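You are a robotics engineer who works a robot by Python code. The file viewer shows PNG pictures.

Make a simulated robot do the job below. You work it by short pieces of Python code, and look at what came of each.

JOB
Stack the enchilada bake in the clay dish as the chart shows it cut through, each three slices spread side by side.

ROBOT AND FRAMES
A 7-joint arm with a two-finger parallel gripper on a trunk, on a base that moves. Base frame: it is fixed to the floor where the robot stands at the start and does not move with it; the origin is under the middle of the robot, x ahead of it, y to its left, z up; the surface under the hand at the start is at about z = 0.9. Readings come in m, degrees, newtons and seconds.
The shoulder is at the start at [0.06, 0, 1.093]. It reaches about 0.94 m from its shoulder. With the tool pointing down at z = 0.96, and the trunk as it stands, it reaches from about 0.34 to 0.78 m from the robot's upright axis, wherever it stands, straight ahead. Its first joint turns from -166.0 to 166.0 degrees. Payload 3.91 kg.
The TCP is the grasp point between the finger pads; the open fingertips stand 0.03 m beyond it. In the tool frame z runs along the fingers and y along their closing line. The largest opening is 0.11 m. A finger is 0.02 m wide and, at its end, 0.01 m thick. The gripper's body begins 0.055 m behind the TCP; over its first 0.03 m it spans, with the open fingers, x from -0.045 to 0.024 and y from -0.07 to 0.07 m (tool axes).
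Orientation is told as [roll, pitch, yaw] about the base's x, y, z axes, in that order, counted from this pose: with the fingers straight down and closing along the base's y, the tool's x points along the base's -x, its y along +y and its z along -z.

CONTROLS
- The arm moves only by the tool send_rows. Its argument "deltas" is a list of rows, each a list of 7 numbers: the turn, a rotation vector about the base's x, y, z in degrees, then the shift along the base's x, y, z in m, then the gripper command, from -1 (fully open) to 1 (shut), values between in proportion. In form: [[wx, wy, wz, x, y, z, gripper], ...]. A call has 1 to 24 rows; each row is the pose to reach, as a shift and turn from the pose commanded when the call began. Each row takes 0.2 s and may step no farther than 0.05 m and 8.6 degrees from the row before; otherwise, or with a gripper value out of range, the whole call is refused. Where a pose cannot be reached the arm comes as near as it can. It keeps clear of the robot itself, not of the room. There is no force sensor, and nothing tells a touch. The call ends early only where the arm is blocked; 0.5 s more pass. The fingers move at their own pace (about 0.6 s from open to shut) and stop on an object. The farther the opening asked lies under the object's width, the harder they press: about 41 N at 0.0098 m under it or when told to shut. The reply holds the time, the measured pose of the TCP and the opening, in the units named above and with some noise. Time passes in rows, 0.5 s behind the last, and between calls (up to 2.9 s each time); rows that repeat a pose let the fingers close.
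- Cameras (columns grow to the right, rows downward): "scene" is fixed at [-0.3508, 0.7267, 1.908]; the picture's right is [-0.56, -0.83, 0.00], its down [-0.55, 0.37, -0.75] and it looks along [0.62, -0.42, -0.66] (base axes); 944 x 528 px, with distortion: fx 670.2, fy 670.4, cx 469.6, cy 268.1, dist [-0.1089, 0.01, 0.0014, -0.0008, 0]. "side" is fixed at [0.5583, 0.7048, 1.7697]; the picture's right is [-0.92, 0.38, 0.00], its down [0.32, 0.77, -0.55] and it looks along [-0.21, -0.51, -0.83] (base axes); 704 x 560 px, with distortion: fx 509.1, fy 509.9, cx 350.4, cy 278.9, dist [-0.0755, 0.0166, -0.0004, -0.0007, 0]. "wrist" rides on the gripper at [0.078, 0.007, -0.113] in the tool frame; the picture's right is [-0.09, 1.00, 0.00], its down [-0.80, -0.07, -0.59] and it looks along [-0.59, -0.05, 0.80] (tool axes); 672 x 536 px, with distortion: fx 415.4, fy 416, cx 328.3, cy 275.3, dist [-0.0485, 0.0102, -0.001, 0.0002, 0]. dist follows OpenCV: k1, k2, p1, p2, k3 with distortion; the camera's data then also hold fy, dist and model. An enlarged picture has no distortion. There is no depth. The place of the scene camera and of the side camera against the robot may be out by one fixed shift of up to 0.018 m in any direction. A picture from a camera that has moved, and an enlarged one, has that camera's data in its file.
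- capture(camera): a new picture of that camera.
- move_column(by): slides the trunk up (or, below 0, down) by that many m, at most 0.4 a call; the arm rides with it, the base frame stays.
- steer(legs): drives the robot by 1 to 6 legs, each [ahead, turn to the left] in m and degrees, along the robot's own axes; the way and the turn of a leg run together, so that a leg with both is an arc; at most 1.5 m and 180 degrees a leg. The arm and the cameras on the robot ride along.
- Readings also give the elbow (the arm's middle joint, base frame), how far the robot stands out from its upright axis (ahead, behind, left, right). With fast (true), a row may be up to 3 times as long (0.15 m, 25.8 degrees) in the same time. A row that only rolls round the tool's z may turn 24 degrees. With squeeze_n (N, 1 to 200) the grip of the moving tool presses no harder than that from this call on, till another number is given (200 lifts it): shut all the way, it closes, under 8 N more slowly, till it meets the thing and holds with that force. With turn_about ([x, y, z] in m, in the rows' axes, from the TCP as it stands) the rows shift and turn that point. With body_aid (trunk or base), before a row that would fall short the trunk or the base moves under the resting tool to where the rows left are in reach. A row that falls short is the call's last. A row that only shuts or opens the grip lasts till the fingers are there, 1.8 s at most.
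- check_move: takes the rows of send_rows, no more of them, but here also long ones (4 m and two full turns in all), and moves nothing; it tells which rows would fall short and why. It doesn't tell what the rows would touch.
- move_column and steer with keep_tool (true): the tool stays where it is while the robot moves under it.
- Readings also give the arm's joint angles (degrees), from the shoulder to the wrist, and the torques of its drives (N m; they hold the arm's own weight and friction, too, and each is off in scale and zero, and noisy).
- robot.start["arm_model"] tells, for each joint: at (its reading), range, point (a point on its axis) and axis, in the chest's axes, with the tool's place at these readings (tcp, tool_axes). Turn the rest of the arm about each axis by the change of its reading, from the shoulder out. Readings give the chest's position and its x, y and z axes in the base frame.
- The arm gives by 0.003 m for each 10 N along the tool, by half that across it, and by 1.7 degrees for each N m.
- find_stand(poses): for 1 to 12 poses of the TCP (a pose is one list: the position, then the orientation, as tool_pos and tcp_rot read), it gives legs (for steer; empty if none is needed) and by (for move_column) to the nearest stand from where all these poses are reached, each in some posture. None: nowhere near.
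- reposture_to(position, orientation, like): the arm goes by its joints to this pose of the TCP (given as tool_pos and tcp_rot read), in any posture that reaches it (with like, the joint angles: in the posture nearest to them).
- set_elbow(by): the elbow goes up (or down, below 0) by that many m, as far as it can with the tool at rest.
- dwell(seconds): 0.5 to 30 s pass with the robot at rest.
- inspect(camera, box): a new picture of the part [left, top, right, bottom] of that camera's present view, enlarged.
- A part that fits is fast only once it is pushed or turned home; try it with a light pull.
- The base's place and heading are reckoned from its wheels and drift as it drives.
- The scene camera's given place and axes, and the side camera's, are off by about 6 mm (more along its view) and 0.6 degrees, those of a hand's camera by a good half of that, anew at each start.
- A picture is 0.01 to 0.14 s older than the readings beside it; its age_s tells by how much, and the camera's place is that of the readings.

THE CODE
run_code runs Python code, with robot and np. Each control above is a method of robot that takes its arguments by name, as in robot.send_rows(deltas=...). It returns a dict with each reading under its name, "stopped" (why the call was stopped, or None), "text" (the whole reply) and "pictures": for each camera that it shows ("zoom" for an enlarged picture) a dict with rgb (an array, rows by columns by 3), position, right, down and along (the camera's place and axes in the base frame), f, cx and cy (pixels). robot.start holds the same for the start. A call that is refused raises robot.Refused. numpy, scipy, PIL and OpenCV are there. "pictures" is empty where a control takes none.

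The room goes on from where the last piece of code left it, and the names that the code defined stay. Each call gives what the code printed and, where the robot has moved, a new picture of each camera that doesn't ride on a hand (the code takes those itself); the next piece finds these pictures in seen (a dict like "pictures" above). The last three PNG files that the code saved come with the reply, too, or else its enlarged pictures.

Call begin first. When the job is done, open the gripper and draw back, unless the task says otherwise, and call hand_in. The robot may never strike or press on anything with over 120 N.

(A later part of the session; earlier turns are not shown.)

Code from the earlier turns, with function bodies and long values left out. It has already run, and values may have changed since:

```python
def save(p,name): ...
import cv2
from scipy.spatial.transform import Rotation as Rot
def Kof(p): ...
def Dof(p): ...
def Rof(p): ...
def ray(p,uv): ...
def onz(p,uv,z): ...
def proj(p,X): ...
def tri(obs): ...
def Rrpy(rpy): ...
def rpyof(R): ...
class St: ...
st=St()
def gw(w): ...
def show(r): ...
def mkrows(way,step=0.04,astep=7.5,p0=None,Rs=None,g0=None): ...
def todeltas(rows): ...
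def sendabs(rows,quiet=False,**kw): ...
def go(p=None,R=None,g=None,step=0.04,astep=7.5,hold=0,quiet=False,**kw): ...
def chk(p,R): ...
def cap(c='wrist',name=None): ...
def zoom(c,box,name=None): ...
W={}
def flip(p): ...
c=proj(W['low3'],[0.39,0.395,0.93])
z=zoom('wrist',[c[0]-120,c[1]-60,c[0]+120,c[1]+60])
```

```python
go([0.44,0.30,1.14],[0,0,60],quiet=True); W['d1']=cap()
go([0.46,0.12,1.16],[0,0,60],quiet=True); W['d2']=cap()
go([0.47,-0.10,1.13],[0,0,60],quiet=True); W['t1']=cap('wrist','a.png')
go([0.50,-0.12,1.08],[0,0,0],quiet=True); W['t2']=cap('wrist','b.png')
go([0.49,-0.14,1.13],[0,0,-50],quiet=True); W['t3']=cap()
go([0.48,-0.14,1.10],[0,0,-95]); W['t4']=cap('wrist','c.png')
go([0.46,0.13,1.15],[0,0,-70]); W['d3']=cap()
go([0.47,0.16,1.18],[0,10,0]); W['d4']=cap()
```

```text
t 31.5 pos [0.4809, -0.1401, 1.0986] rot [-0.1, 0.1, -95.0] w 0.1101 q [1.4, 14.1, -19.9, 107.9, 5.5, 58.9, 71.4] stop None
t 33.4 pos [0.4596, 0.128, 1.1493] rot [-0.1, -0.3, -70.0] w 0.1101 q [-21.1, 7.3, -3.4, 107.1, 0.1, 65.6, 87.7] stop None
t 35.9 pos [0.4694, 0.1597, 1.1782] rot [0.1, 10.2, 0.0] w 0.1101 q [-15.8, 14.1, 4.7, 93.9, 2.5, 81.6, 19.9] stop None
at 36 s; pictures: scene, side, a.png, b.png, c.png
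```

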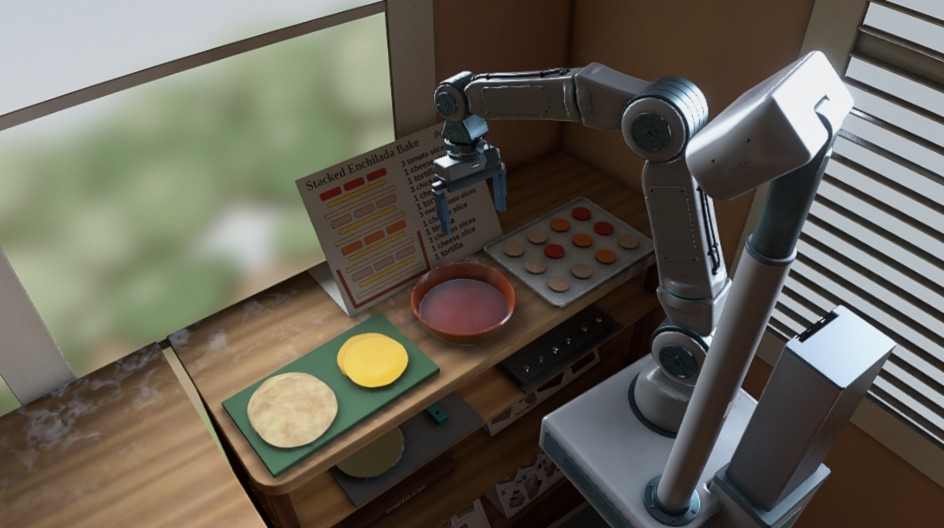

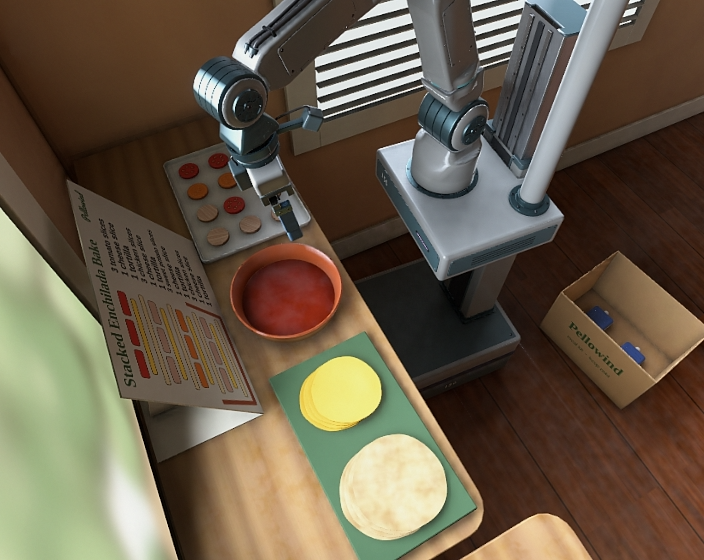

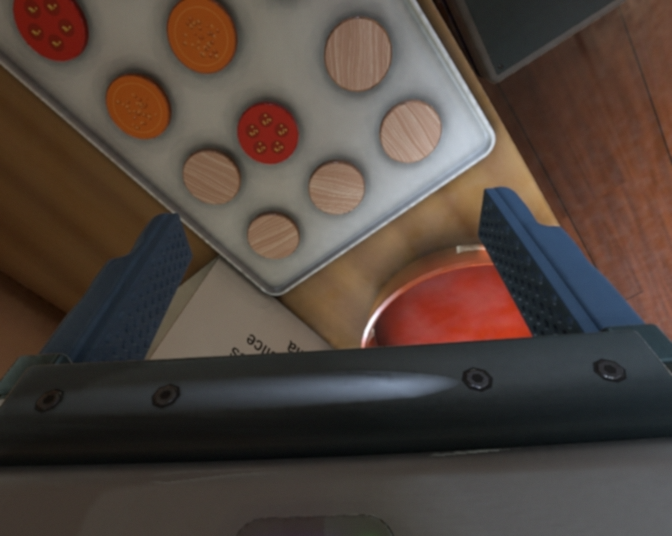

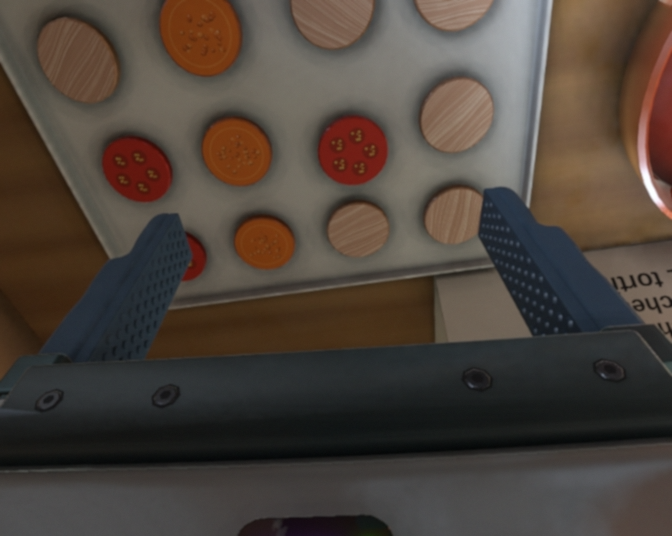

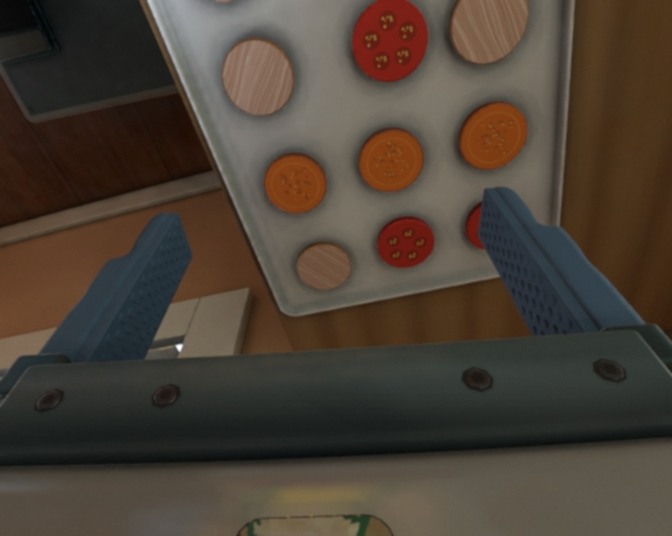

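```python
from scipy.optimize import least_squares
from scipy import ndimage as ndi
def rectify(p,x0,x1,y0,y1,z,res=0.0005):
    # picture: up = +x, left = +y
    xs=np.arange(x1,x0,-res); ys=np.arange(y1,y0,-res)
    X,Y=np.meshgrid(xs,ys,indexing='ij')
    uv=proj(p,np.c_[X.ravel(),Y.ravel(),np.full(X.size,z)]).reshape(*X.shape,2).astype('float32')
    return cv2.remap(np.asarray(p['rgb']),uv[...,0],uv[...,1],cv2.INTER_CUBIC),xs,ys
# rough places
px=[(230,88,'ch'),(311,71,'sp'),(392,54,'ch'),(468,43,'ch'),(256,157,'to'),(324,146,'sp'),(399,145,'to'),(467,123,'ch'),(273,217,'to'),(335,208,'sp'),(399,199,'ch'),(465,190,'ch')]
rough=np.array([onz(W['start'],(u,v),0.92) for u,v,k in px]);kinds=[k for _,_,k in px]
print(rough)
fm=np.zeros((536,672),'uint8')
cv2.fillPoly(fm,[np.array([(0,345),(35,345),(95,255),(150,205),(185,205),(198,255),(155,352),(520,330),(470,235),(478,180),(515,180),(570,220),(645,315),(672,315),(672,536),(0,536)])],1)
obs=[]
for nm in ['start','tray','tray2','t1','t2','t3','t4','dish','d2','d3','d4']:
    p=W[nm]; im=np.asarray(p['rgb']).astype(float)
    m=((im[...,0]-im[...,2])/(im.sum(2)+1)>0.055)&((im[...,0]-im[...,1])/(im.sum(2)+1)>0.03)
    m=ndi.binary_fill_holes(ndi.binary_opening(m,iterations=1)); lab,n=ndi.label(m)
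    for i,X in enumerate(rough):
        u,v=proj(p,X)
        if not(5<u<667 and 5<v<340): continue
        l=lab[int(v),int(u)]
        if l==0: continue
        mm=lab==l
        vs,us=np.nonzero(mm)
        if us.min()<2 or us.max()>669 or vs.min()<2 or fm[mm].any() or mm.sum()>9000 or mm.sum()<400: continue
        cnt=max(cv2.findContours(mm.astype('uint8'),cv2.RETR_EXTERNAL,cv2.CHAIN_APPROX_NONE)[0],key=len).reshape(-1,2)
        P=onz(p,cnt,0.92); (a,b),(d1,d2),_=cv2.fitEllipse((P[:,:2]*1000).astype('float32'))
        if not(35<d1<50 and 35<d2<52): continue
        obs.append((nm,i,proj(p,[a/1000,b/1000,0.92]),d1,d2))
print(len(obs),np.mean([o[3] for o in obs]),np.mean([o[4] for o in obs]))
def corr(p,x):
    q=dict(p);R=Rof(p);q['position']=np.array(p['position'])+R.T@x[3:6]
    R2=Rot.from_rotvec(x[:3]).as_matrix()@R
    q['right'],q['down'],q['along']=R2;return q
def res(x):
    P=x[6:].reshape(-1,3);C={n:corr(W[n],x[:6]) for n in set(o[0] for o in obs)}
    return np.r_[np.concatenate([proj(C[n],P[i])-uv for n,i,uv,_,_ in obs]),x[:3]/0.006*0.7,x[3:6]/0.004*0.7]
x0=np.r_[np.zeros(6),rough.ravel()]
s=least_squares(res,x0,x_scale=0.001,loss='soft_l1');print(np.degrees(s.x[:3]),s.x[3:6],np.std(s.fun),np.std(res(x0)))
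print(s.x[6:].reshape(-1,3))
for n in set(o[0] for o in obs):
    idx=[k for k,o in enumerate(obs) if o[0]==n];print(n,len(idx),s.fun[:2*len(obs)].reshape(-1,2)[idx].mean(0))
```

```text
[[ 0.447  -0.2675  0.92  ]
 [ 0.4391 -0.1876  0.92  ]
 [ 0.431  -0.1111  0.92  ]
 [ 0.4272 -0.0413  0.92  ]
 [ 0.5176 -0.2551  0.92  ]
 [ 0.5122 -0.182   0.92  ]
 [ 0.5179 -0.1039  0.92  ]
 [ 0.5006 -0.035   0.92  ]
 [ 0.5902 -0.2488  0.92  ]
 [ 0.585  -0.1762  0.92  ]
 [ 0.58   -0.1033  0.92  ]
 [ 0.575  -0.0296  0.92  ]]
35 48.115169634137835 50.19282847813198
[ 0.6219  0.1448 -0.0309] [-0.0003 -0.0022 -0.0001] 0.5543315979638259 3.6921844504411943
[[ 0.4365 -0.2704  0.9198]
 [ 0.4437 -0.191   0.9138]
 [ 0.4366 -0.1112  0.9151]
 [ 0.4324 -0.0423  0.9151]
 [ 0.4964 -0.2621  0.9419]
 [ 0.5197 -0.1882  0.9091]
 [ 0.5232 -0.1058  0.9191]
 [ 0.5064 -0.037   0.9154]
 [ 0.5953 -0.2587  0.9205]
 [ 0.5677 -0.1773  0.9284]
 [ 0.5849 -0.105   0.917 ]
 [ 0.5791 -0.0313  0.917 ]]
t4 2 [-0.2774  0.7283]
t2 4 [ 1.3097 -0.2723]
t3 4 [ 0.1881 -0.0813]
dish 2 [0.4242 0.3352]
tray2 4 [-0.3804  0.4926]
tray 3 [ 0.0673 -0.3082]
d4 2 [ 0.2488 -0.1674]
t1 6 [-0.4214 -0.3441]
d3 3 [-0.8629  0.0515]
start 5 [0.0955 0.1339]
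at 36 s; pictures: none, as the robot has not moved
```

```python
obs=[]
for nm in ['start','tray','tray2','t1','t2','t3','t4','dish','d2','d3','d4']:
    p=W[nm]; im=np.asarray(p['rgb']).astype(float)
    m=((im[...,0]-im[...,2])/(im.sum(2)+1)>0.06)&((im[...,0]-im[...,1])/(im.sum(2)+1)>0.035)
    m=ndi.binary_fill_holes(ndi.binary_opening(m,iterations=1)); lab,n=ndi.label(m)
    for i,X in enumerate(rough):
        u,v=proj(p,X)
        if not(5<u<667 and 5<v<340): continue
        l=lab[int(v),int(u)]
        if l==0: continue
        mm=lab==l
        vs,us=np.nonzero(mm)
        if us.min()<2 or us.max()>669 or vs.min()<2 or fm[mm].any() or mm.sum()>9000 or mm.sum()<400: continue
        cnt=max(cv2.findContours(mm.astype('uint8'),cv2.RETR_EXTERNAL,cv2.CHAIN_APPROX_NONE)[0],key=len).reshape(-1,2)
        P=onz(p,cnt,0.917); (a,b),(d1,d2),_=cv2.fitEllipse((P[:,:2]*1000).astype('float32'))
        if not(42<d1<58 and 42<d2<60): continue
        obs.append((nm,i,proj(p,[a/1000,b/1000,0.917]),d1,d2))
print(len(obs),np.mean([o[3] for o in obs]),np.mean([o[4] for o in obs]))
s=least_squares(res,x0,x_scale=0.001,loss='soft_l1');print(np.degrees(s.x[:3]),s.x[3:6],np.std(s.fun),np.std(res(x0)))
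SL=s.x[6:].reshape(-1,3);HE=s.x[:6].copy()
for i in range(12): print(i,kinds[i],SL[i],np.round(np.median([o[3] for o in obs if o[1]==i]),1),sum(o[1]==i for o in obs))
for n in set(o[0] for o in obs):
    idx=[k for k,o in enumerate(obs) if o[0]==n];print(n,len(idx),s.fun[:2*len(obs)].reshape(-1,2)[idx].mean(0))
cw=lambda p: corr(p,HE)
print('board corners')
print(tri([(cw(W['cheese']),(150,32)),(cw(W['c2']),(82,63))]))
print(tri([(cw(W['cheese']),(257,302)),(cw(W['c3']),(44,78))]))
print(tri([(cw(W['tort']),(474,251)),(cw(W['c2']),(578,218))]))
print(tri([(cw(W['low1']),(540,90)),(cw(W['c4']),(368,337))]))
# finger tips in the tool frame
p=cw(W['cheese'])
print(proj(p,[[0.4387+dx,0.3922+dy,1.061-0.03] for dx in(-0.007,0.007) for dy in (-0.055,0.055)]))
save(W['d4'],'a.png');save(W['d3'],'b.png');save(W['d2'],'c.png')
```

```text
67 49.533881685627044 51.62859583612698
[0.6446 0.3046 0.0271] [ 0.0008 -0.002  -0.0004] 0.5938041647490432 3.403692779502506
0 ch [ 0.4508 -0.2708  0.9154] 50.4 4
1 sp [ 0.4439 -0.1908  0.9138] 49.6 5
2 ch [ 0.4365 -0.1112  0.9158] 47.7 6
3 ch [ 0.4325 -0.0424  0.9155] 46.9 5
4 to [ 0.5237 -0.26    0.9137] 52.1 6
5 sp [ 0.5183 -0.1855  0.9139] 50.2 6
6 to [ 0.5241 -0.1055  0.9167] 50.2 9
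7 ch [ 0.5064 -0.0371  0.9158] 47.7 7
8 to [ 0.5968 -0.2531  0.9167] 52.3 2
9 sp [ 0.5912 -0.1789  0.9171] 50.9 7
10 ch [ 0.585  -0.105   0.9175] 49.1 6
11 ch [ 0.58   -0.031   0.9159] 48.3 4
t4 6 [-0.2754  0.6517]
t2 7 [ 1.6416 -0.2806]
t3 8 [ 0.3484 -0.1547]
dish 3 [0.3515 0.3059]
tray2 8 [-0.4799  0.5076]
tray 8 [-0.1308 -0.3859]
d4 4 [ 0.3383 -0.1629]
t1 7 [-0.7894 -0.3785]
d3 5 [-0.7454  0.0521]
start 11 [0.0928 0.1336]
board corners
(array([0.3777, 0.2936, 0.9033]), [6.33537283547609e-05, 6.335372835473719e-05])
(array([0.5716, 0.3223, 0.92  ]), [0.001046262001452925, 0.0010462620014529969])
(array([0.5271, 0.6746, 0.9246]), [0.0003007089259488877, 0.0003007089259491412])
(array([0.3335, 0.6557, 0.9135]), [6.35866419822441e-05, 6.358664198203562e-05])
[[187.1966 216.1769]
 [471.7669 193.6188]
 [197.0671 246.0097]
 [467.804  225.7786]]
at 36 s; pictures: a.png, b.png, c.png
```

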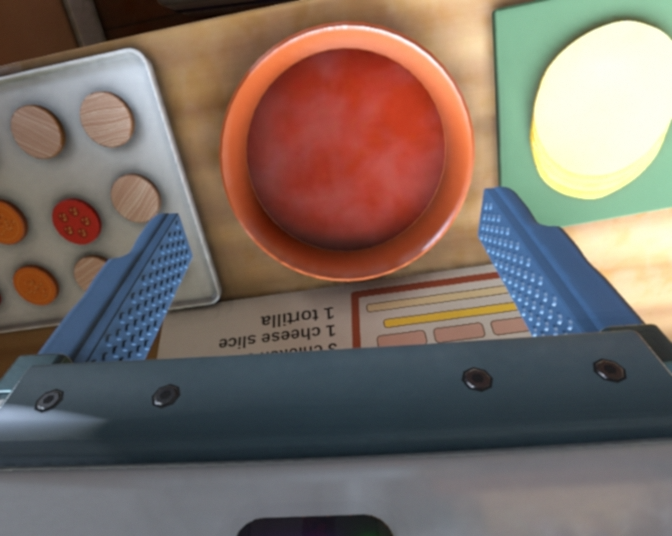

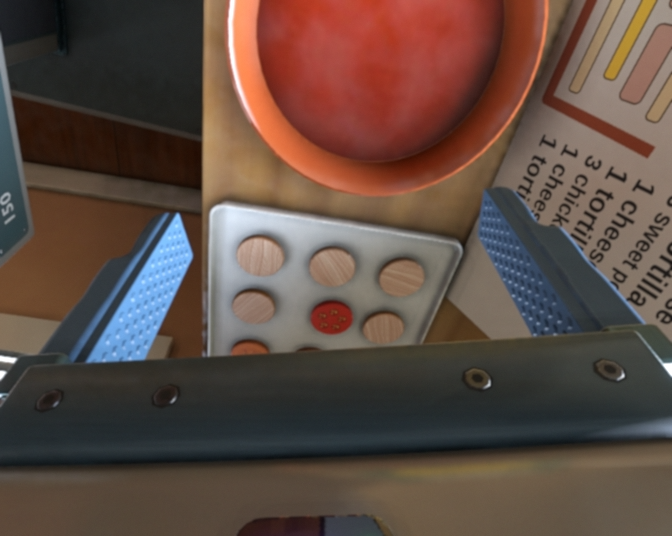

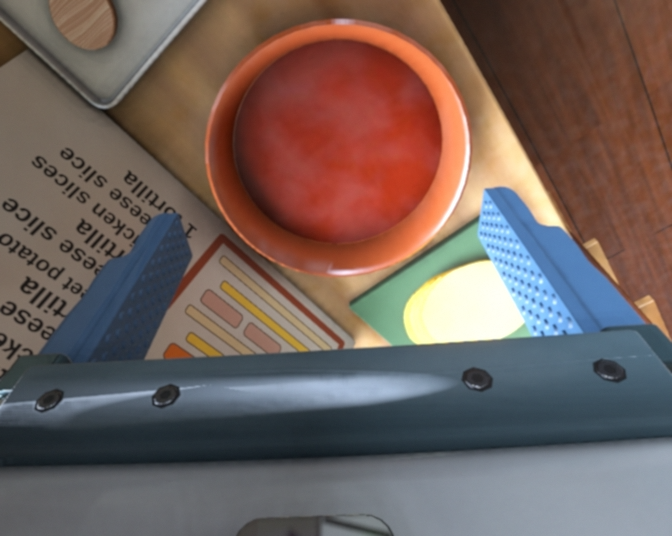

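```python
def fitcirc(data,x0):
    def f(x): return np.concatenate([np.linalg.norm(onz(p,uv,x[2]).reshape(-1,3)[:,:2]-x[:2],axis=1)-x[3] for p,uv in data])
    s=least_squares(f,x0);return s.x,np.std(s.fun)
rim=[(cw(W['d4']),[(345,23),(221,150),(474,150),(348,282)]),(cw(W['d2']),[(340,19),(205,150),(471,145),(335,276)]),(cw(W['d3']),[(228,20),(378,196),(549,10)]),(cw(W['dish']),[(195,120),(504,118),(345,276)])]
flo=[(cw(W['d4']),[(345,48),(247,150),(445,148),(346,249)]),(cw(W['d2']),[(340,40),(235,143),(442,140),(335,243)]),(cw(W['d3']),[(257,25),(372,162),(504,10)]),(cw(W['dish']),[(229,115),(467,112),(345,237)])]
print('rim',fitcirc(rim,[0.46,0.16,0.96,0.1]));print('floor',fitcirc(flo,[0.46,0.16,0.92,0.08]))
a,xs,ys=rectify(cw(W['tort']),0.32,0.56,0.46,0.70,0.925)
b,xs,ys=rectify(cw(W['c4']),0.32,0.56,0.46,0.70,0.925)
def grid(im,xs,ys,d=0.02):
    im=np.ascontiguousarray(im.copy())
    for x in np.arange(np.ceil(xs.min()/d)*d,xs.max(),d):
        i=int(np.argmin(abs(xs-x)));im[i,::4]=(0,0,255);cv2.putText(im,'%.2f'%x,(0,i),0,0.35,(0,0,0),1)
    for y in np.arange(np.ceil(ys.min()/d)*d,ys.max(),d):
        j=int(np.argmin(abs(ys-y)));im[::4,j]=(0,0,255);cv2.putText(im,'%.2f'%y,(j-12,10),0,0.35,(0,0,0),1)
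    return im
save(np.hstack([grid(a,xs,ys),grid(b,xs,ys)]),'a.png')
a,xs,ys=rectify(cw(W['cheese']),0.34,0.58,0.28,0.52,0.928)
b,xs,ys=rectify(cw(W['c3']),0.34,0.58,0.28,0.52,0.928)
save(np.hstack([grid(a,xs,ys),grid(b,xs,ys)]),'b.png')
```

```text
rim (array([0.4882, 0.17  , 0.9492, 0.1076]), np.float64(0.0011114700410142983))
floor (array([0.4861, 0.17  , 0.9182, 0.0903]), np.float64(0.0008029017204755689))
at 36 s; pictures: a.png, b.png
```

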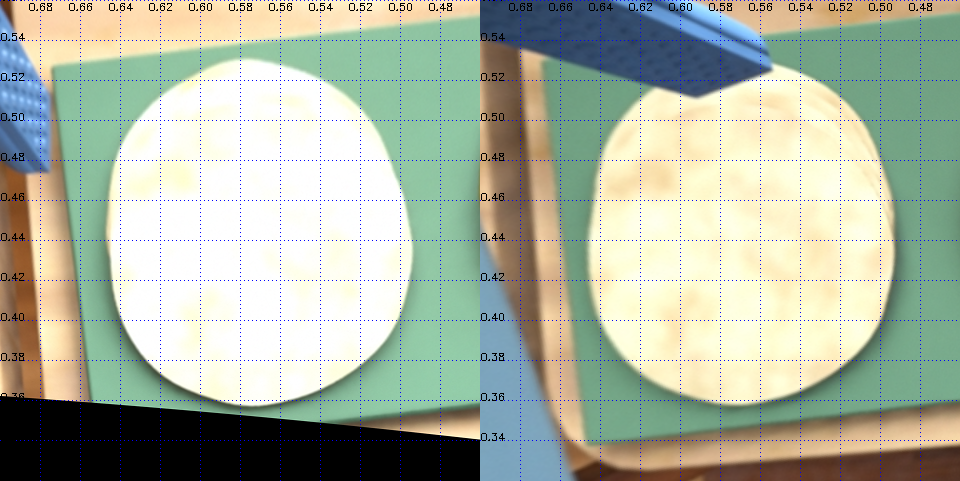

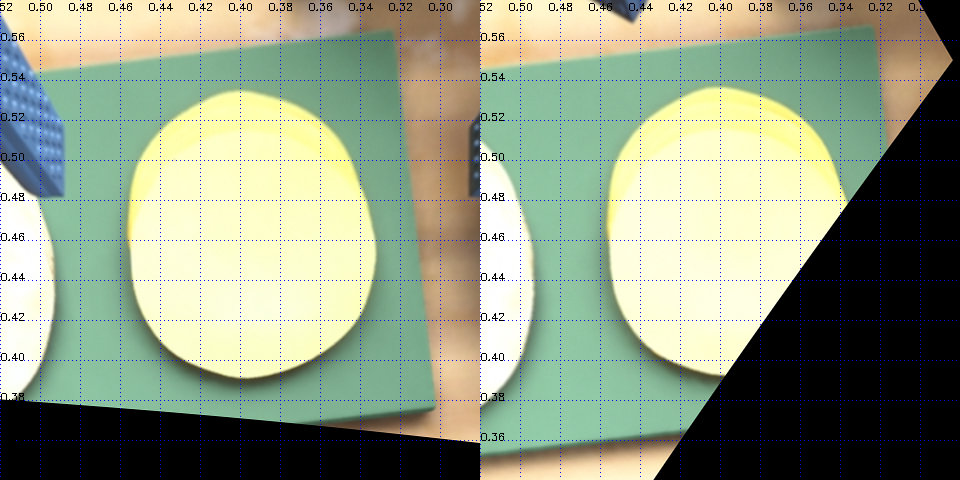

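```python
AM=robot.start['arm_model']
def fk(q):
    R=np.eye(3);t=np.zeros(3);ax=[];pt=[]
    for i in range(7):
        a=R@np.array(AM['axis'][i]);p=R@np.array(AM['point'][i])+t
        ax.append(a);pt.append(p)
        Ri=Rot.from_rotvec(a/np.linalg.norm(a)*np.radians(q[i]-AM['at'][i])).as_matrix()
        R=Ri@R;t=Ri@(t-p)+p
    tcp=R@np.array(AM['tcp'])+t
    J=np.array([np.cross(a,tcp-p) for a,p in zip(ax,pt)]).T
    return tcp,J,np.array(ax).T
def probe(xy,z0,z1,dz=0.001,thr=2.5,verbose=True,nb=3):
    T=[];out=[]
    for z in np.arange(z0,z1-1e-6,-dz):
        r=go([xy[0],xy[1],z],quiet=True); tq=np.array(r['joint torques']);T.append(tq)
        _,J,_=fk(r['joint angles'])
        base=np.mean(T[1:nb+1],0) if len(T)>nb else tq
        F=-np.linalg.lstsq(J.T,tq-base,rcond=None)[0]
        out.append((z,r['tool_pos'][2],F[2]))
        if verbose: print('%.4f'%z,r['tool_pos'],tq,np.round(F,1))
        if len(T)>nb and F[2]>thr: break
    return out
go([0.42,0.40,1.10],[0,0,0],g=gw(0.004),quiet=True)
go([0.388,0.468,1.0],quiet=True)
go([0.388,0.468,0.963],step=0.015)
o=probe([0.388,0.468],0.960,0.940,thr=4)
zoom('scene',[270,340,400,440],'a.png')
```

```text
t 40.2 pos [0.3875, 0.4678, 0.9624] rot [0.1, 0.2, -0.1] w 0.0048 q [-48.0, 40.8, 10.2, 88.5, -8.3, 51.5, 61.0] stop None
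0.9600 [0.3896, 0.467, 0.9585] [ -0.77 -19.77   1.06  -6.48   0.01   0.11   0.07] [-0. -0. -0.]
0.9590 [0.3885, 0.4668, 0.9587] [ -0.85 -19.64   1.1   -6.7    0.01   0.01   0.05] [-0. -0. -0.]
0.9580 [0.3871, 0.4677, 0.9566] [ -0.78 -19.3    1.06  -7.14  -0.02   0.1    0.01] [-0. -0. -0.]
0.9570 [0.389, 0.4693, 0.9565] [ -0.91 -19.54   1.5   -6.99   0.     0.05   0.02] [ 0.2 -0.2 -0.1]
0.9560 [0.389, 0.4692, 0.9566] [ -0.45 -19.56   1.21  -6.71  -0.01   0.1    0.  ] [ 0.1  0.7 -0.2]
0.9550 [0.3878, 0.4691, 0.9531] [ -0.85 -19.32   1.21  -7.11  -0.02   0.09   0.02] [-0.3 -0.4  0.3]
0.9540 [0.3881, 0.4685, 0.9536] [ -0.65 -19.86   0.94  -6.79  -0.04   0.05   0.05] [ 0.   0.8 -0.7]
0.9530 [0.3881, 0.4684, 0.9537] [ -0.42 -19.41   1.18  -6.95   0.     0.13   0.08] [-0.3  0.3  0.1]
0.9520 [0.3872, 0.4698, 0.9529] [ -0.62 -19.45   0.91  -7.    -0.01   0.07   0.04] [-0.5  0.2  0.1]
0.9510 [0.3881, 0.4687, 0.9497] [ -0.4  -19.58   1.18  -6.59  -0.04   0.11   0.04] [ 0.2  1.  -0.3]
0.9500 [0.3881, 0.4693, 0.9495] [ -0.79 -19.4    1.1   -7.22  -0.05   0.08   0.03] [-0.5 -0.4  0.2]
0.9490 [0.3885, 0.4678, 0.9482] [ -0.08 -19.61   1.43  -6.76   0.01   0.07   0.  ] [-0.1  0.8 -0.3]
0.9480 [0.3889, 0.4685, 0.9476] [ -0.61 -19.51   1.02  -6.96  -0.08   0.06   0.06] [-0.3  0.2 -0. ]
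0.9470 [0.3875, 0.4674, 0.9465] [ -0.57 -19.57   1.37  -6.79  -0.02  -0.06   0.03] [ 0.   0.3 -0.1]
0.9460 [0.3874, 0.4674, 0.9464] [ -0.69 -19.87   1.24  -6.88  -0.03   0.13  -0.01] [ 0.2  0.6 -0.8]
0.9450 [0.3877, 0.4686, 0.9453] [ -0.77 -19.42   1.2   -6.78   0.     0.08   0.11] [0.1 0.3 0.1]
0.9440 [0.3885, 0.4673, 0.9426] [ -0.92 -19.28   1.    -6.61  -0.02   0.2    0.03] [0.3 0.6 0.2]
0.9430 [0.3885, 0.4674, 0.9425] [ -0.76 -18.97   1.12  -7.52   0.     0.07   0.06] [-1.1 -1.3  1.2]
0.9420 [0.3876, 0.4689, 0.9409] [ -1.19 -19.09   1.23  -6.87  -0.05   0.03   0.04] [ 0.1 -0.5  0.8]
0.9410 [0.3875, 0.4688, 0.9409] [ -0.95 -18.08   1.09  -5.54   0.02   0.41   0.06] [1.2 1.6 2. ]
0.9400 [0.3875, 0.4687, 0.9409] [ -0.7  -16.59   1.04  -4.75   0.05   0.29   0.04] [1.  1.6 4.7]
at 49 s; pictures: scene, side, a.png
```

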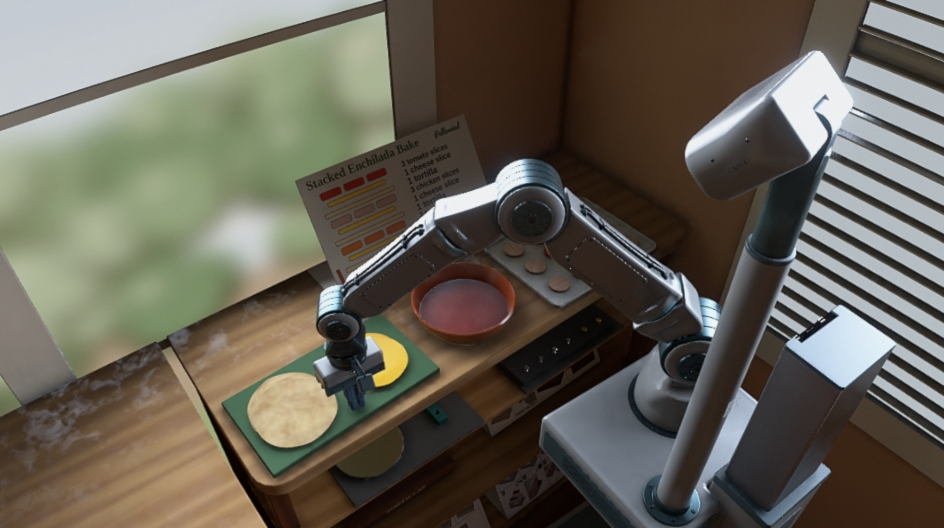

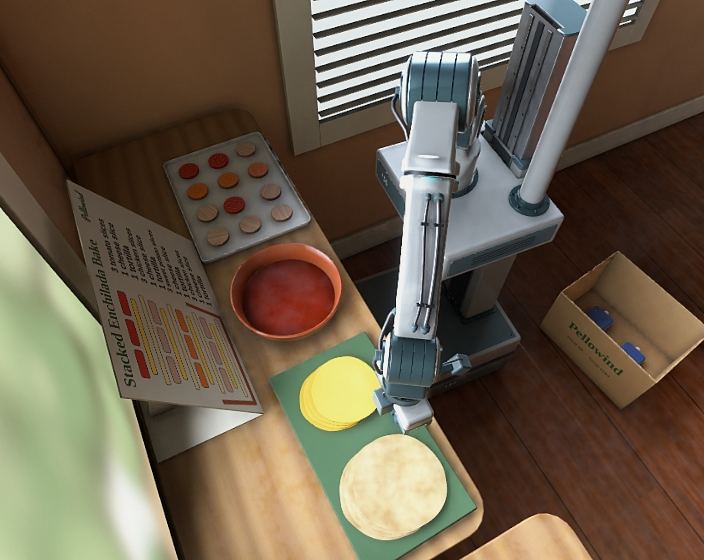

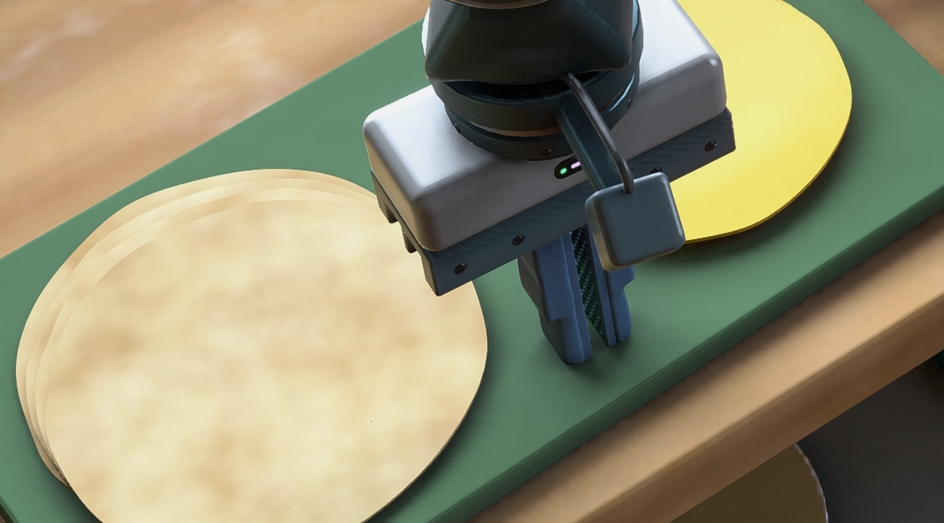

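```python
go([0.388,0.468,0.99],quiet=True)
go([0.434,0.571,0.99],[0,0,6],g=gw(0.07),quiet=True)
go([0.434,0.571,0.962],step=0.012)
o=probe([0.434,0.571],0.960,0.942,thr=4)
zoom('scene',[225,335,375,460],'a.png');cap('wrist','b.png')
```

```text
t 52.7 pos [0.4339, 0.5715, 0.963] rot [0.3, 0.0, 5.9] w 0.0701 q [-52.2, 58.4, 10.6, 53.5, -9.5, 68.6, 55.3] stop None
0.9600 [0.4351, 0.5721, 0.9612] [ -1.   -23.67   1.31  -8.12   0.03   0.24   0.01] [-0. -0. -0.]
0.9590 [0.4349, 0.5708, 0.9603] [ -0.2  -23.43   1.06  -7.46  -0.03   0.07  -0.01] [-0. -0. -0.]
0.9580 [0.4342, 0.5706, 0.9575] [ -0.71 -24.09   0.93  -8.08  -0.03   0.09  -0.03] [-0. -0. -0.]
0.9570 [0.435, 0.5708, 0.957] [ -0.76 -24.01   1.21  -7.77  -0.03   0.06   0.  ] [ 0.3 -0.1 -0.3]
0.9560 [0.435, 0.5708, 0.9569] [ -0.6  -23.2    1.25  -8.1    0.     0.18   0.06] [-0.5 -1.1  0.9]
0.9550 [0.4342, 0.5718, 0.9541] [ -1.43 -23.11   1.1   -7.91  -0.04   0.05   0.07] [ 0.  -1.5  1.2]
0.9540 [0.4337, 0.5724, 0.9533] [ -0.85 -24.05   1.25  -7.95  -0.01   0.02   0.08] [ 0.1 -0.5 -0.3]
0.9530 [0.4342, 0.5715, 0.9527] [ -0.42 -24.44   1.48  -7.47  -0.01   0.03   0.01] [ 0.8  0.9 -1. ]
0.9520 [0.4344, 0.5715, 0.9518] [ -0.46 -23.48   1.19  -7.94   0.01   0.13   0.01] [-0.3 -0.5  0.5]
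0.9510 [0.4345, 0.5716, 0.9504] [ -0.91 -23.58   1.19  -7.8   -0.01   0.1    0.04] [ 0.2 -0.5  0.4]
0.9500 [0.434, 0.5711, 0.9502] [ -0.06 -24.15   1.15  -7.45   0.01   0.06   0.05] [ 0.2  1.1 -0.5]
0.9490 [0.4347, 0.5708, 0.9494] [ -0.8  -22.83   1.01  -7.61  -0.05   0.17   0.02] [-0.1 -0.6  1.5]
0.9480 [0.4347, 0.5708, 0.9494] [ -1.23 -22.65   1.01  -7.5    0.01   0.09   0.02] [ 0.1 -1.   1.8]
0.9470 [0.4347, 0.5709, 0.949] [ -1.53 -20.72   0.92  -7.21   0.01   0.02   0.03] [-0.5 -2.5  4.8]
at 59 s; pictures: scene, side, a.png, b.png
```

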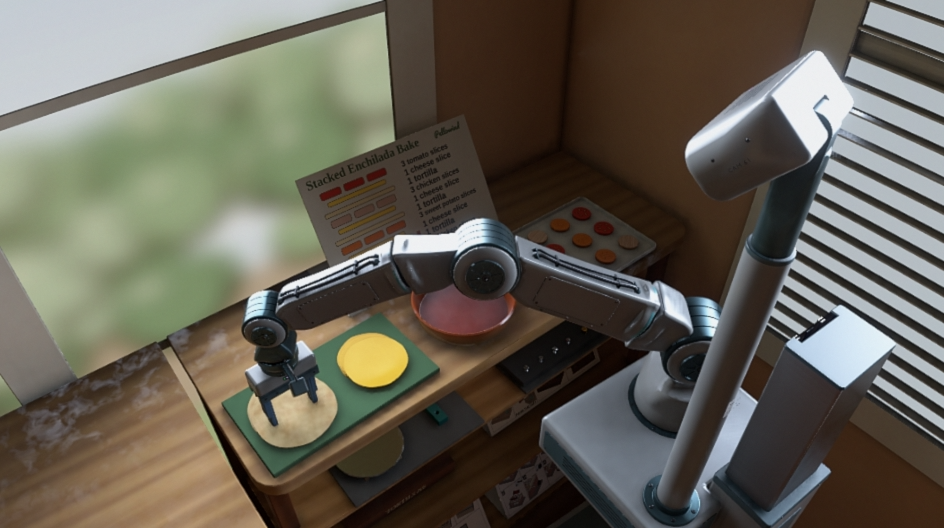

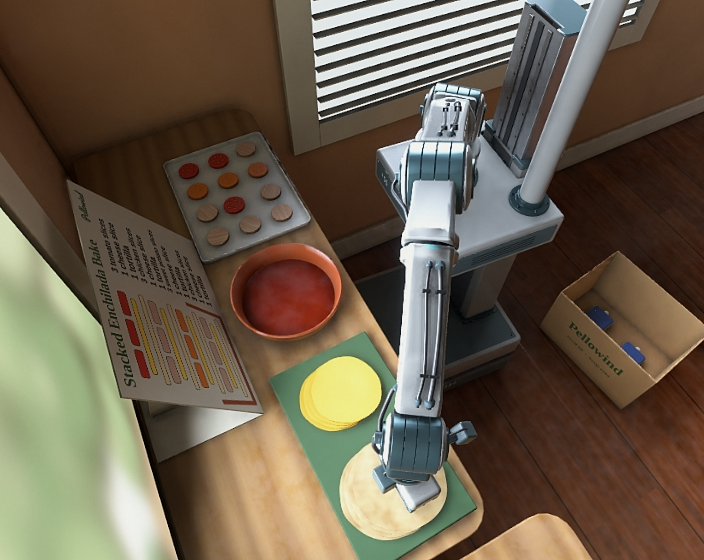

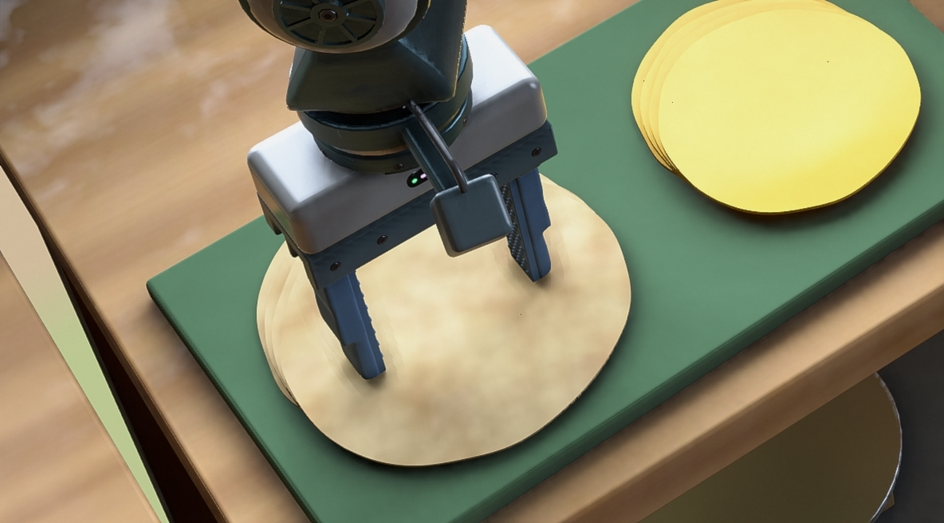

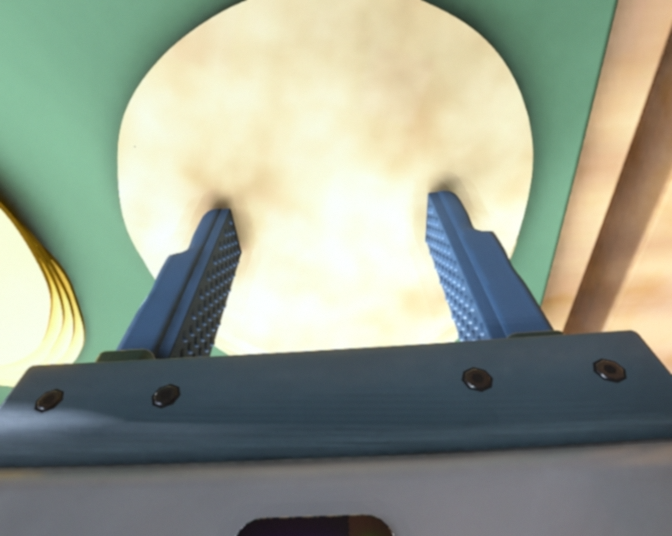

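```python
def grip(w,dw=0.005,hold=0,quiet=False,**kw):
    w0=(1-st.g)/2*0.11; n=max(1,int(abs(w-w0)/dw))
    rows=[(st.p.copy(),st.R.copy(),gw(w0+(w-w0)*i/n)) for i in range(1,n+1)]
    rows+=[rows[-1]]*hold
    r=sendabs(rows,quiet,**kw)
    if not quiet: print('  tq',r['joint torques'])
    return r
grip(0.055)
zoom('scene',[225,335,375,460],'a.png');cap('wrist','b.png')
```

```text
t 59.9 pos [0.4346, 0.571, 0.9489] rot [0.1, -0.1, 5.9] w 0.0551 q [-52.3, 59.4, 10.3, 54.0, -9.7, 67.2, 55.4] stop None
  tq [-0.85, -20.9, 1.12, -6.45, 0.06, 0.01, 0.01]
at 60 s; pictures: scene, side, a.png, b.png
```

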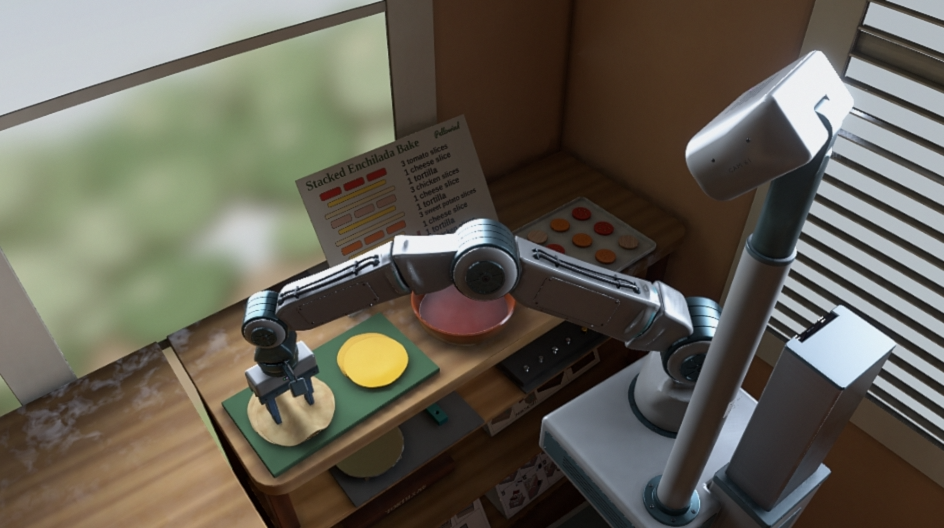

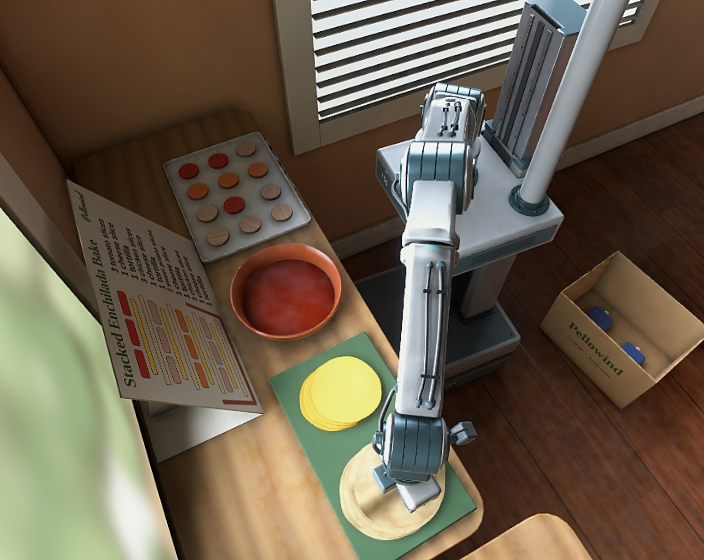

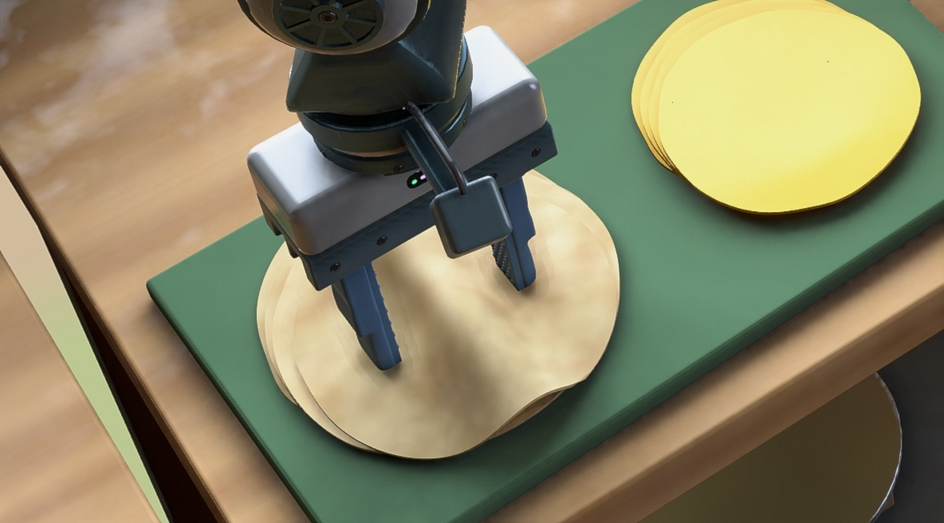

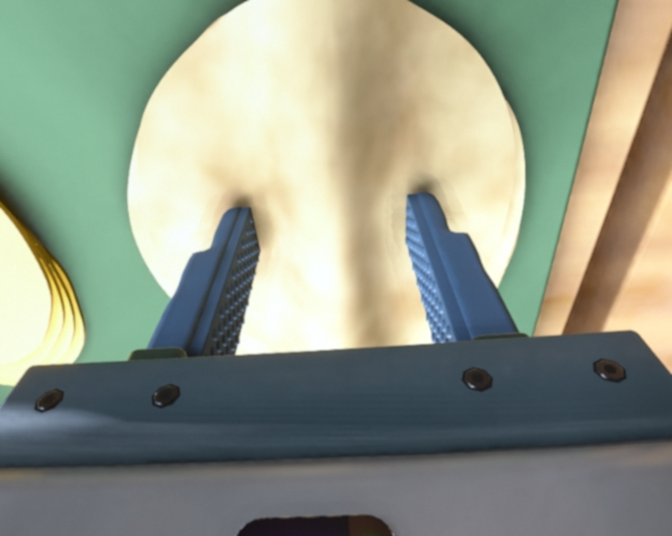

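```python
grip(0.035)
zoom('scene',[225,335,375,460],'a.png')
grip(0.016)
zoom('scene',[225,335,375,460],'b.png');cap('wrist','c.png')
```

```text
t 61.3 pos [0.4343, 0.571, 0.9489] rot [0.1, -0.2, 5.9] w 0.0347 q [-52.4, 59.3, 10.2, 54.1, -9.7, 67.0, 55.6] stop None
  tq [-1.2, -20.91, 1.33, -7.19, 0.04, -0.06, 0.0]
t 71.9 pos [0.4344, 0.5723, 0.9497] rot [-0.2, -0.1, 5.9] w 0.0163 q [-52.4, 59.7, 10.2, 53.4, -9.7, 67.7, 55.5] stop None
  tq [0.07, -21.28, 0.85, -6.54, -0.19, 0.07, 0.02]
at 72 s; pictures: scene, side, a.png, b.png, c.png
```

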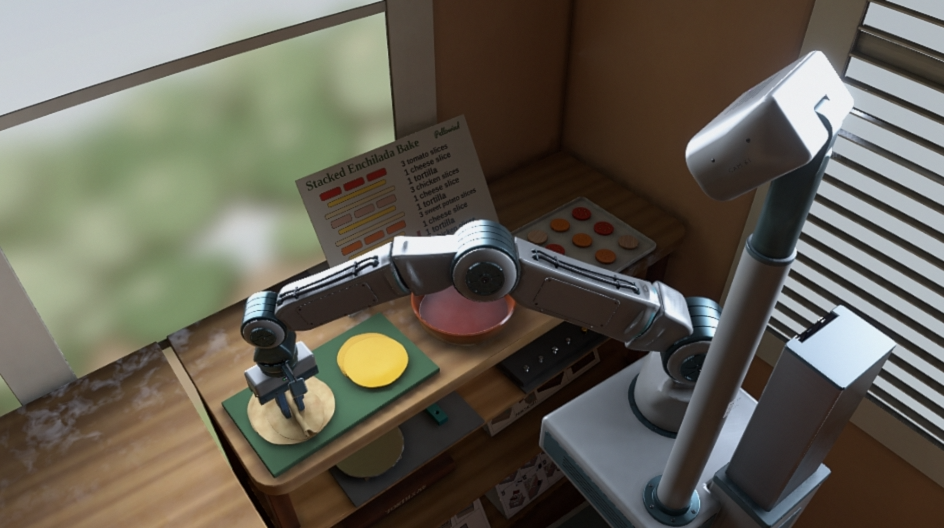

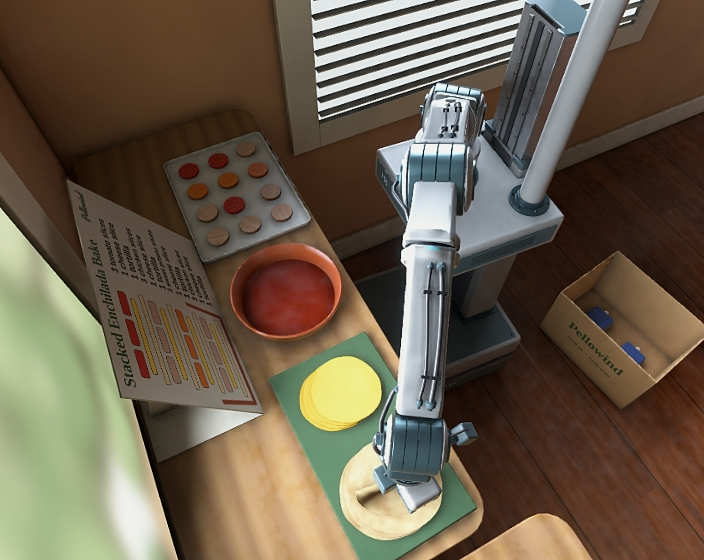

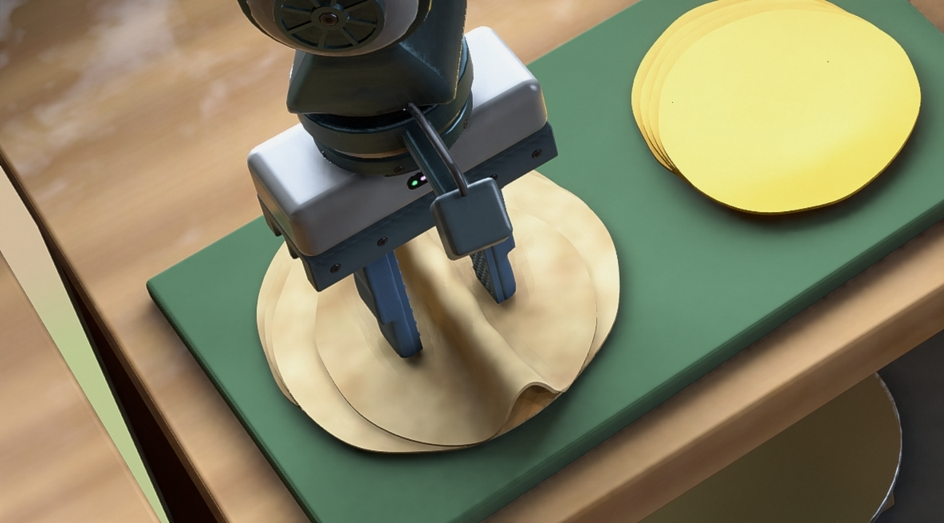

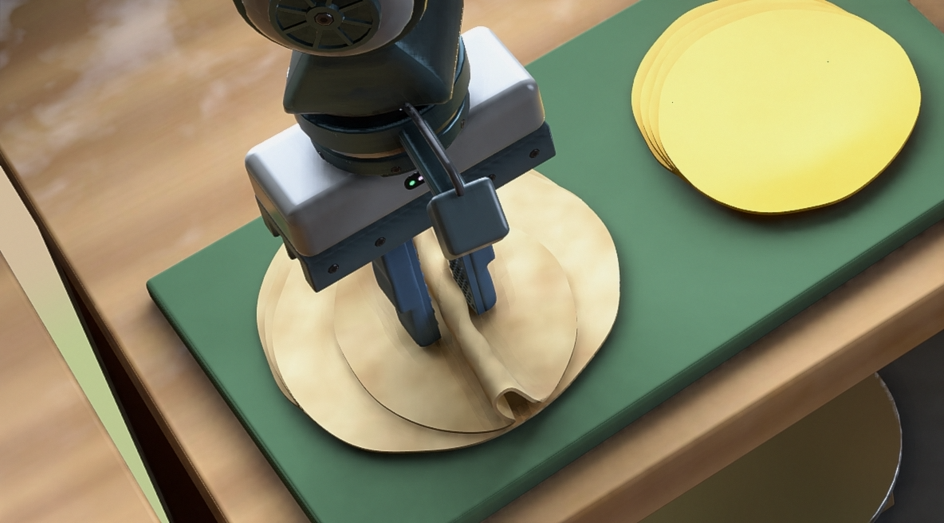

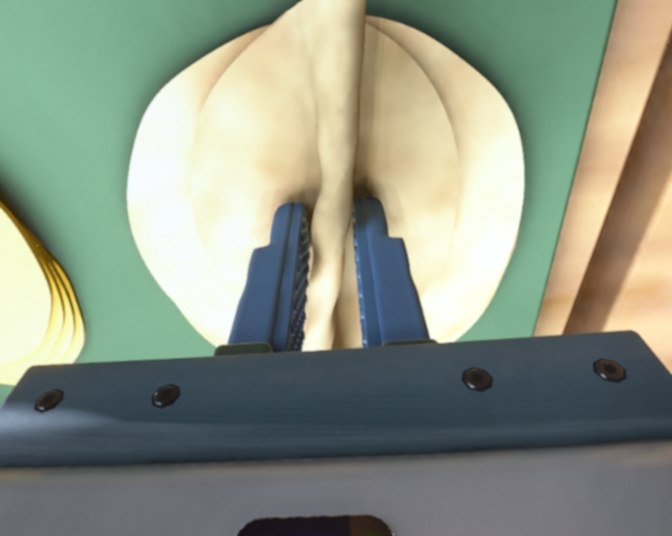

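```python
grip(0.010)
grip(0.002,dw=0.004,hold=2)
go([0.434,0.571,0.97],step=0.005)
zoom('scene',[225,335,375,460],'b.png');cap('wrist','c.png')
```

```text
t 72.9 pos [0.4344, 0.5718, 0.9498] rot [-0.1, -0.2, 5.9] w 0.01 q [-52.3, 59.4, 10.3, 53.9, -9.7, 67.2, 55.5] stop None
  tq [-0.2, -21.14, 1.07, -6.42, -0.12, 0.03, 0.01]
t 74.3 pos [0.4343, 0.5721, 0.9498] rot [0.0, -0.2, 5.8] w 0.0034 q [-52.4, 59.4, 10.2, 54.0, -9.7, 67.1, 55.6] stop None
  tq [-0.83, -21.1, 1.26, -6.43, 0.07, 0.06, 0.02]
t 75.8 pos [0.435, 0.5704, 0.9687] rot [0.0, -0.2, 5.8] w 0.0033 q [-52.3, 58.1, 10.3, 53.2, -9.4, 69.3, 55.3] stop None
at 76 s; pictures: scene, side, b.png, c.png
```

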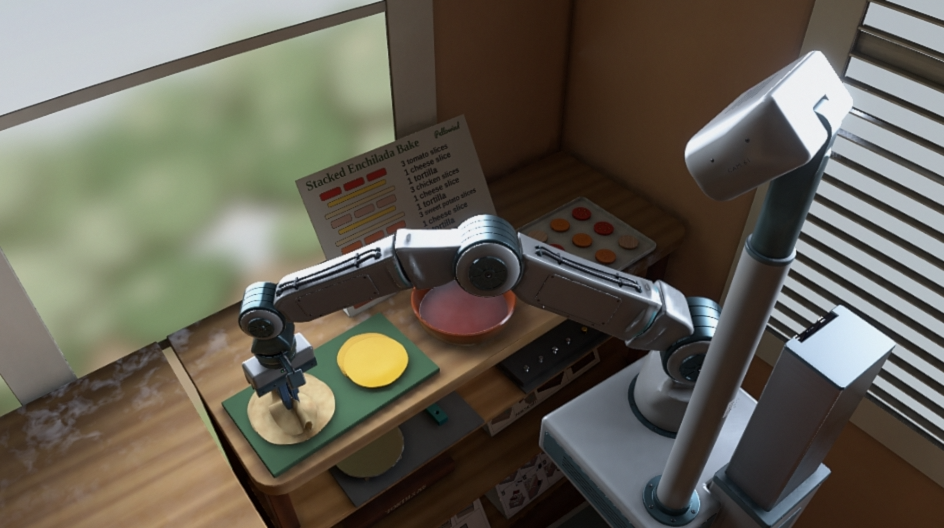

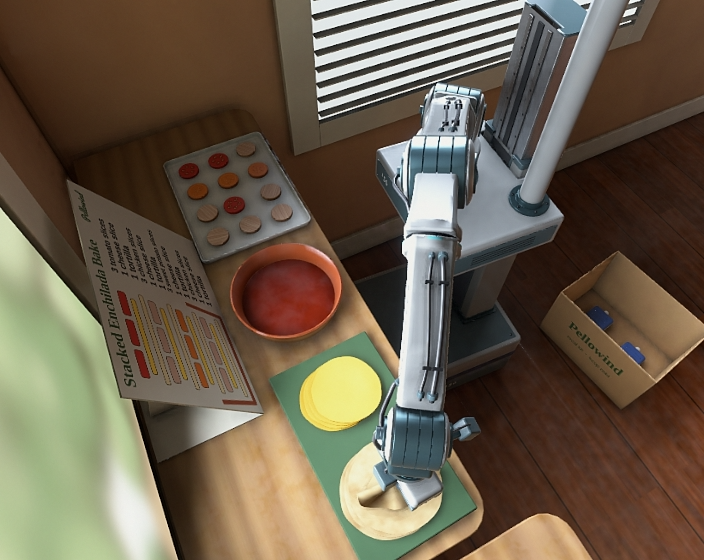

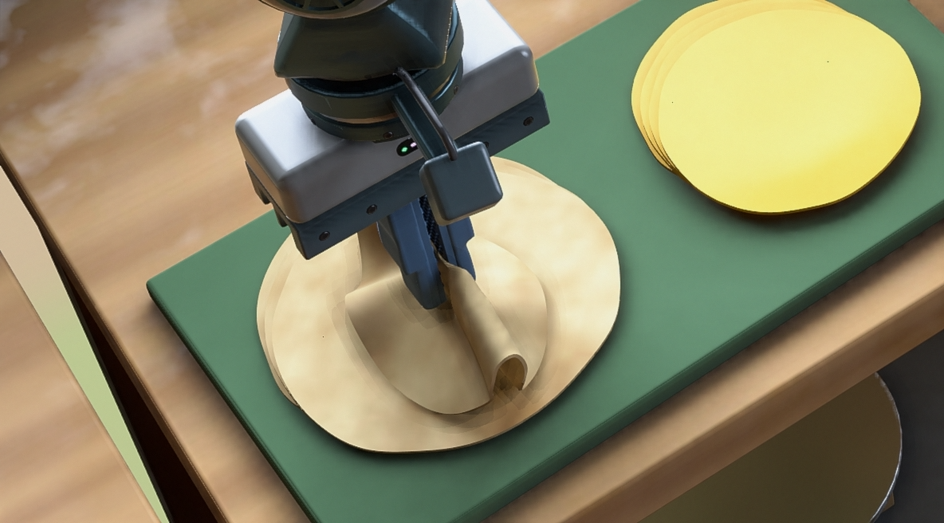

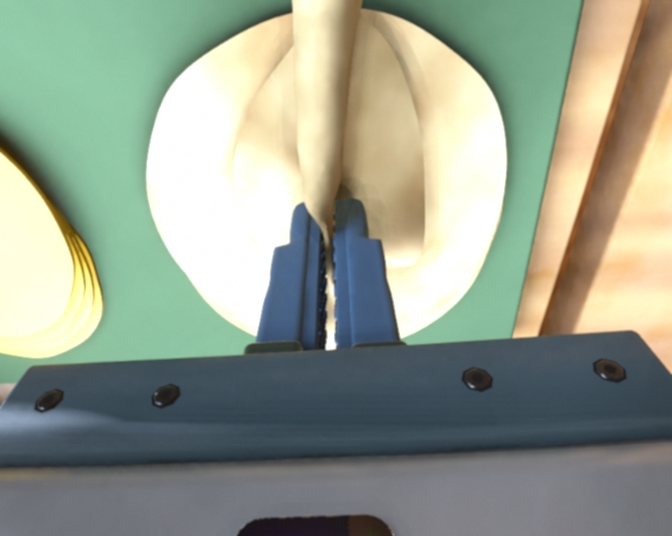

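```python
go([0.434,0.571,1.04],step=0.01)
zoom('scene',[215,305,385,460],'b.png');cap('wrist','c.png');zoom('side',[320,400,500,560],'a.png')
```

```text
t 77.6 pos [0.4332, 0.5704, 1.0404] rot [0.0, -0.2, 5.8] w 0.0033 q [-52.7, 54.8, 10.5, 47.9, -8.8, 77.8, 54.8] stop None
at 78 s; pictures: scene, side, b.png, c.png, a.png
```

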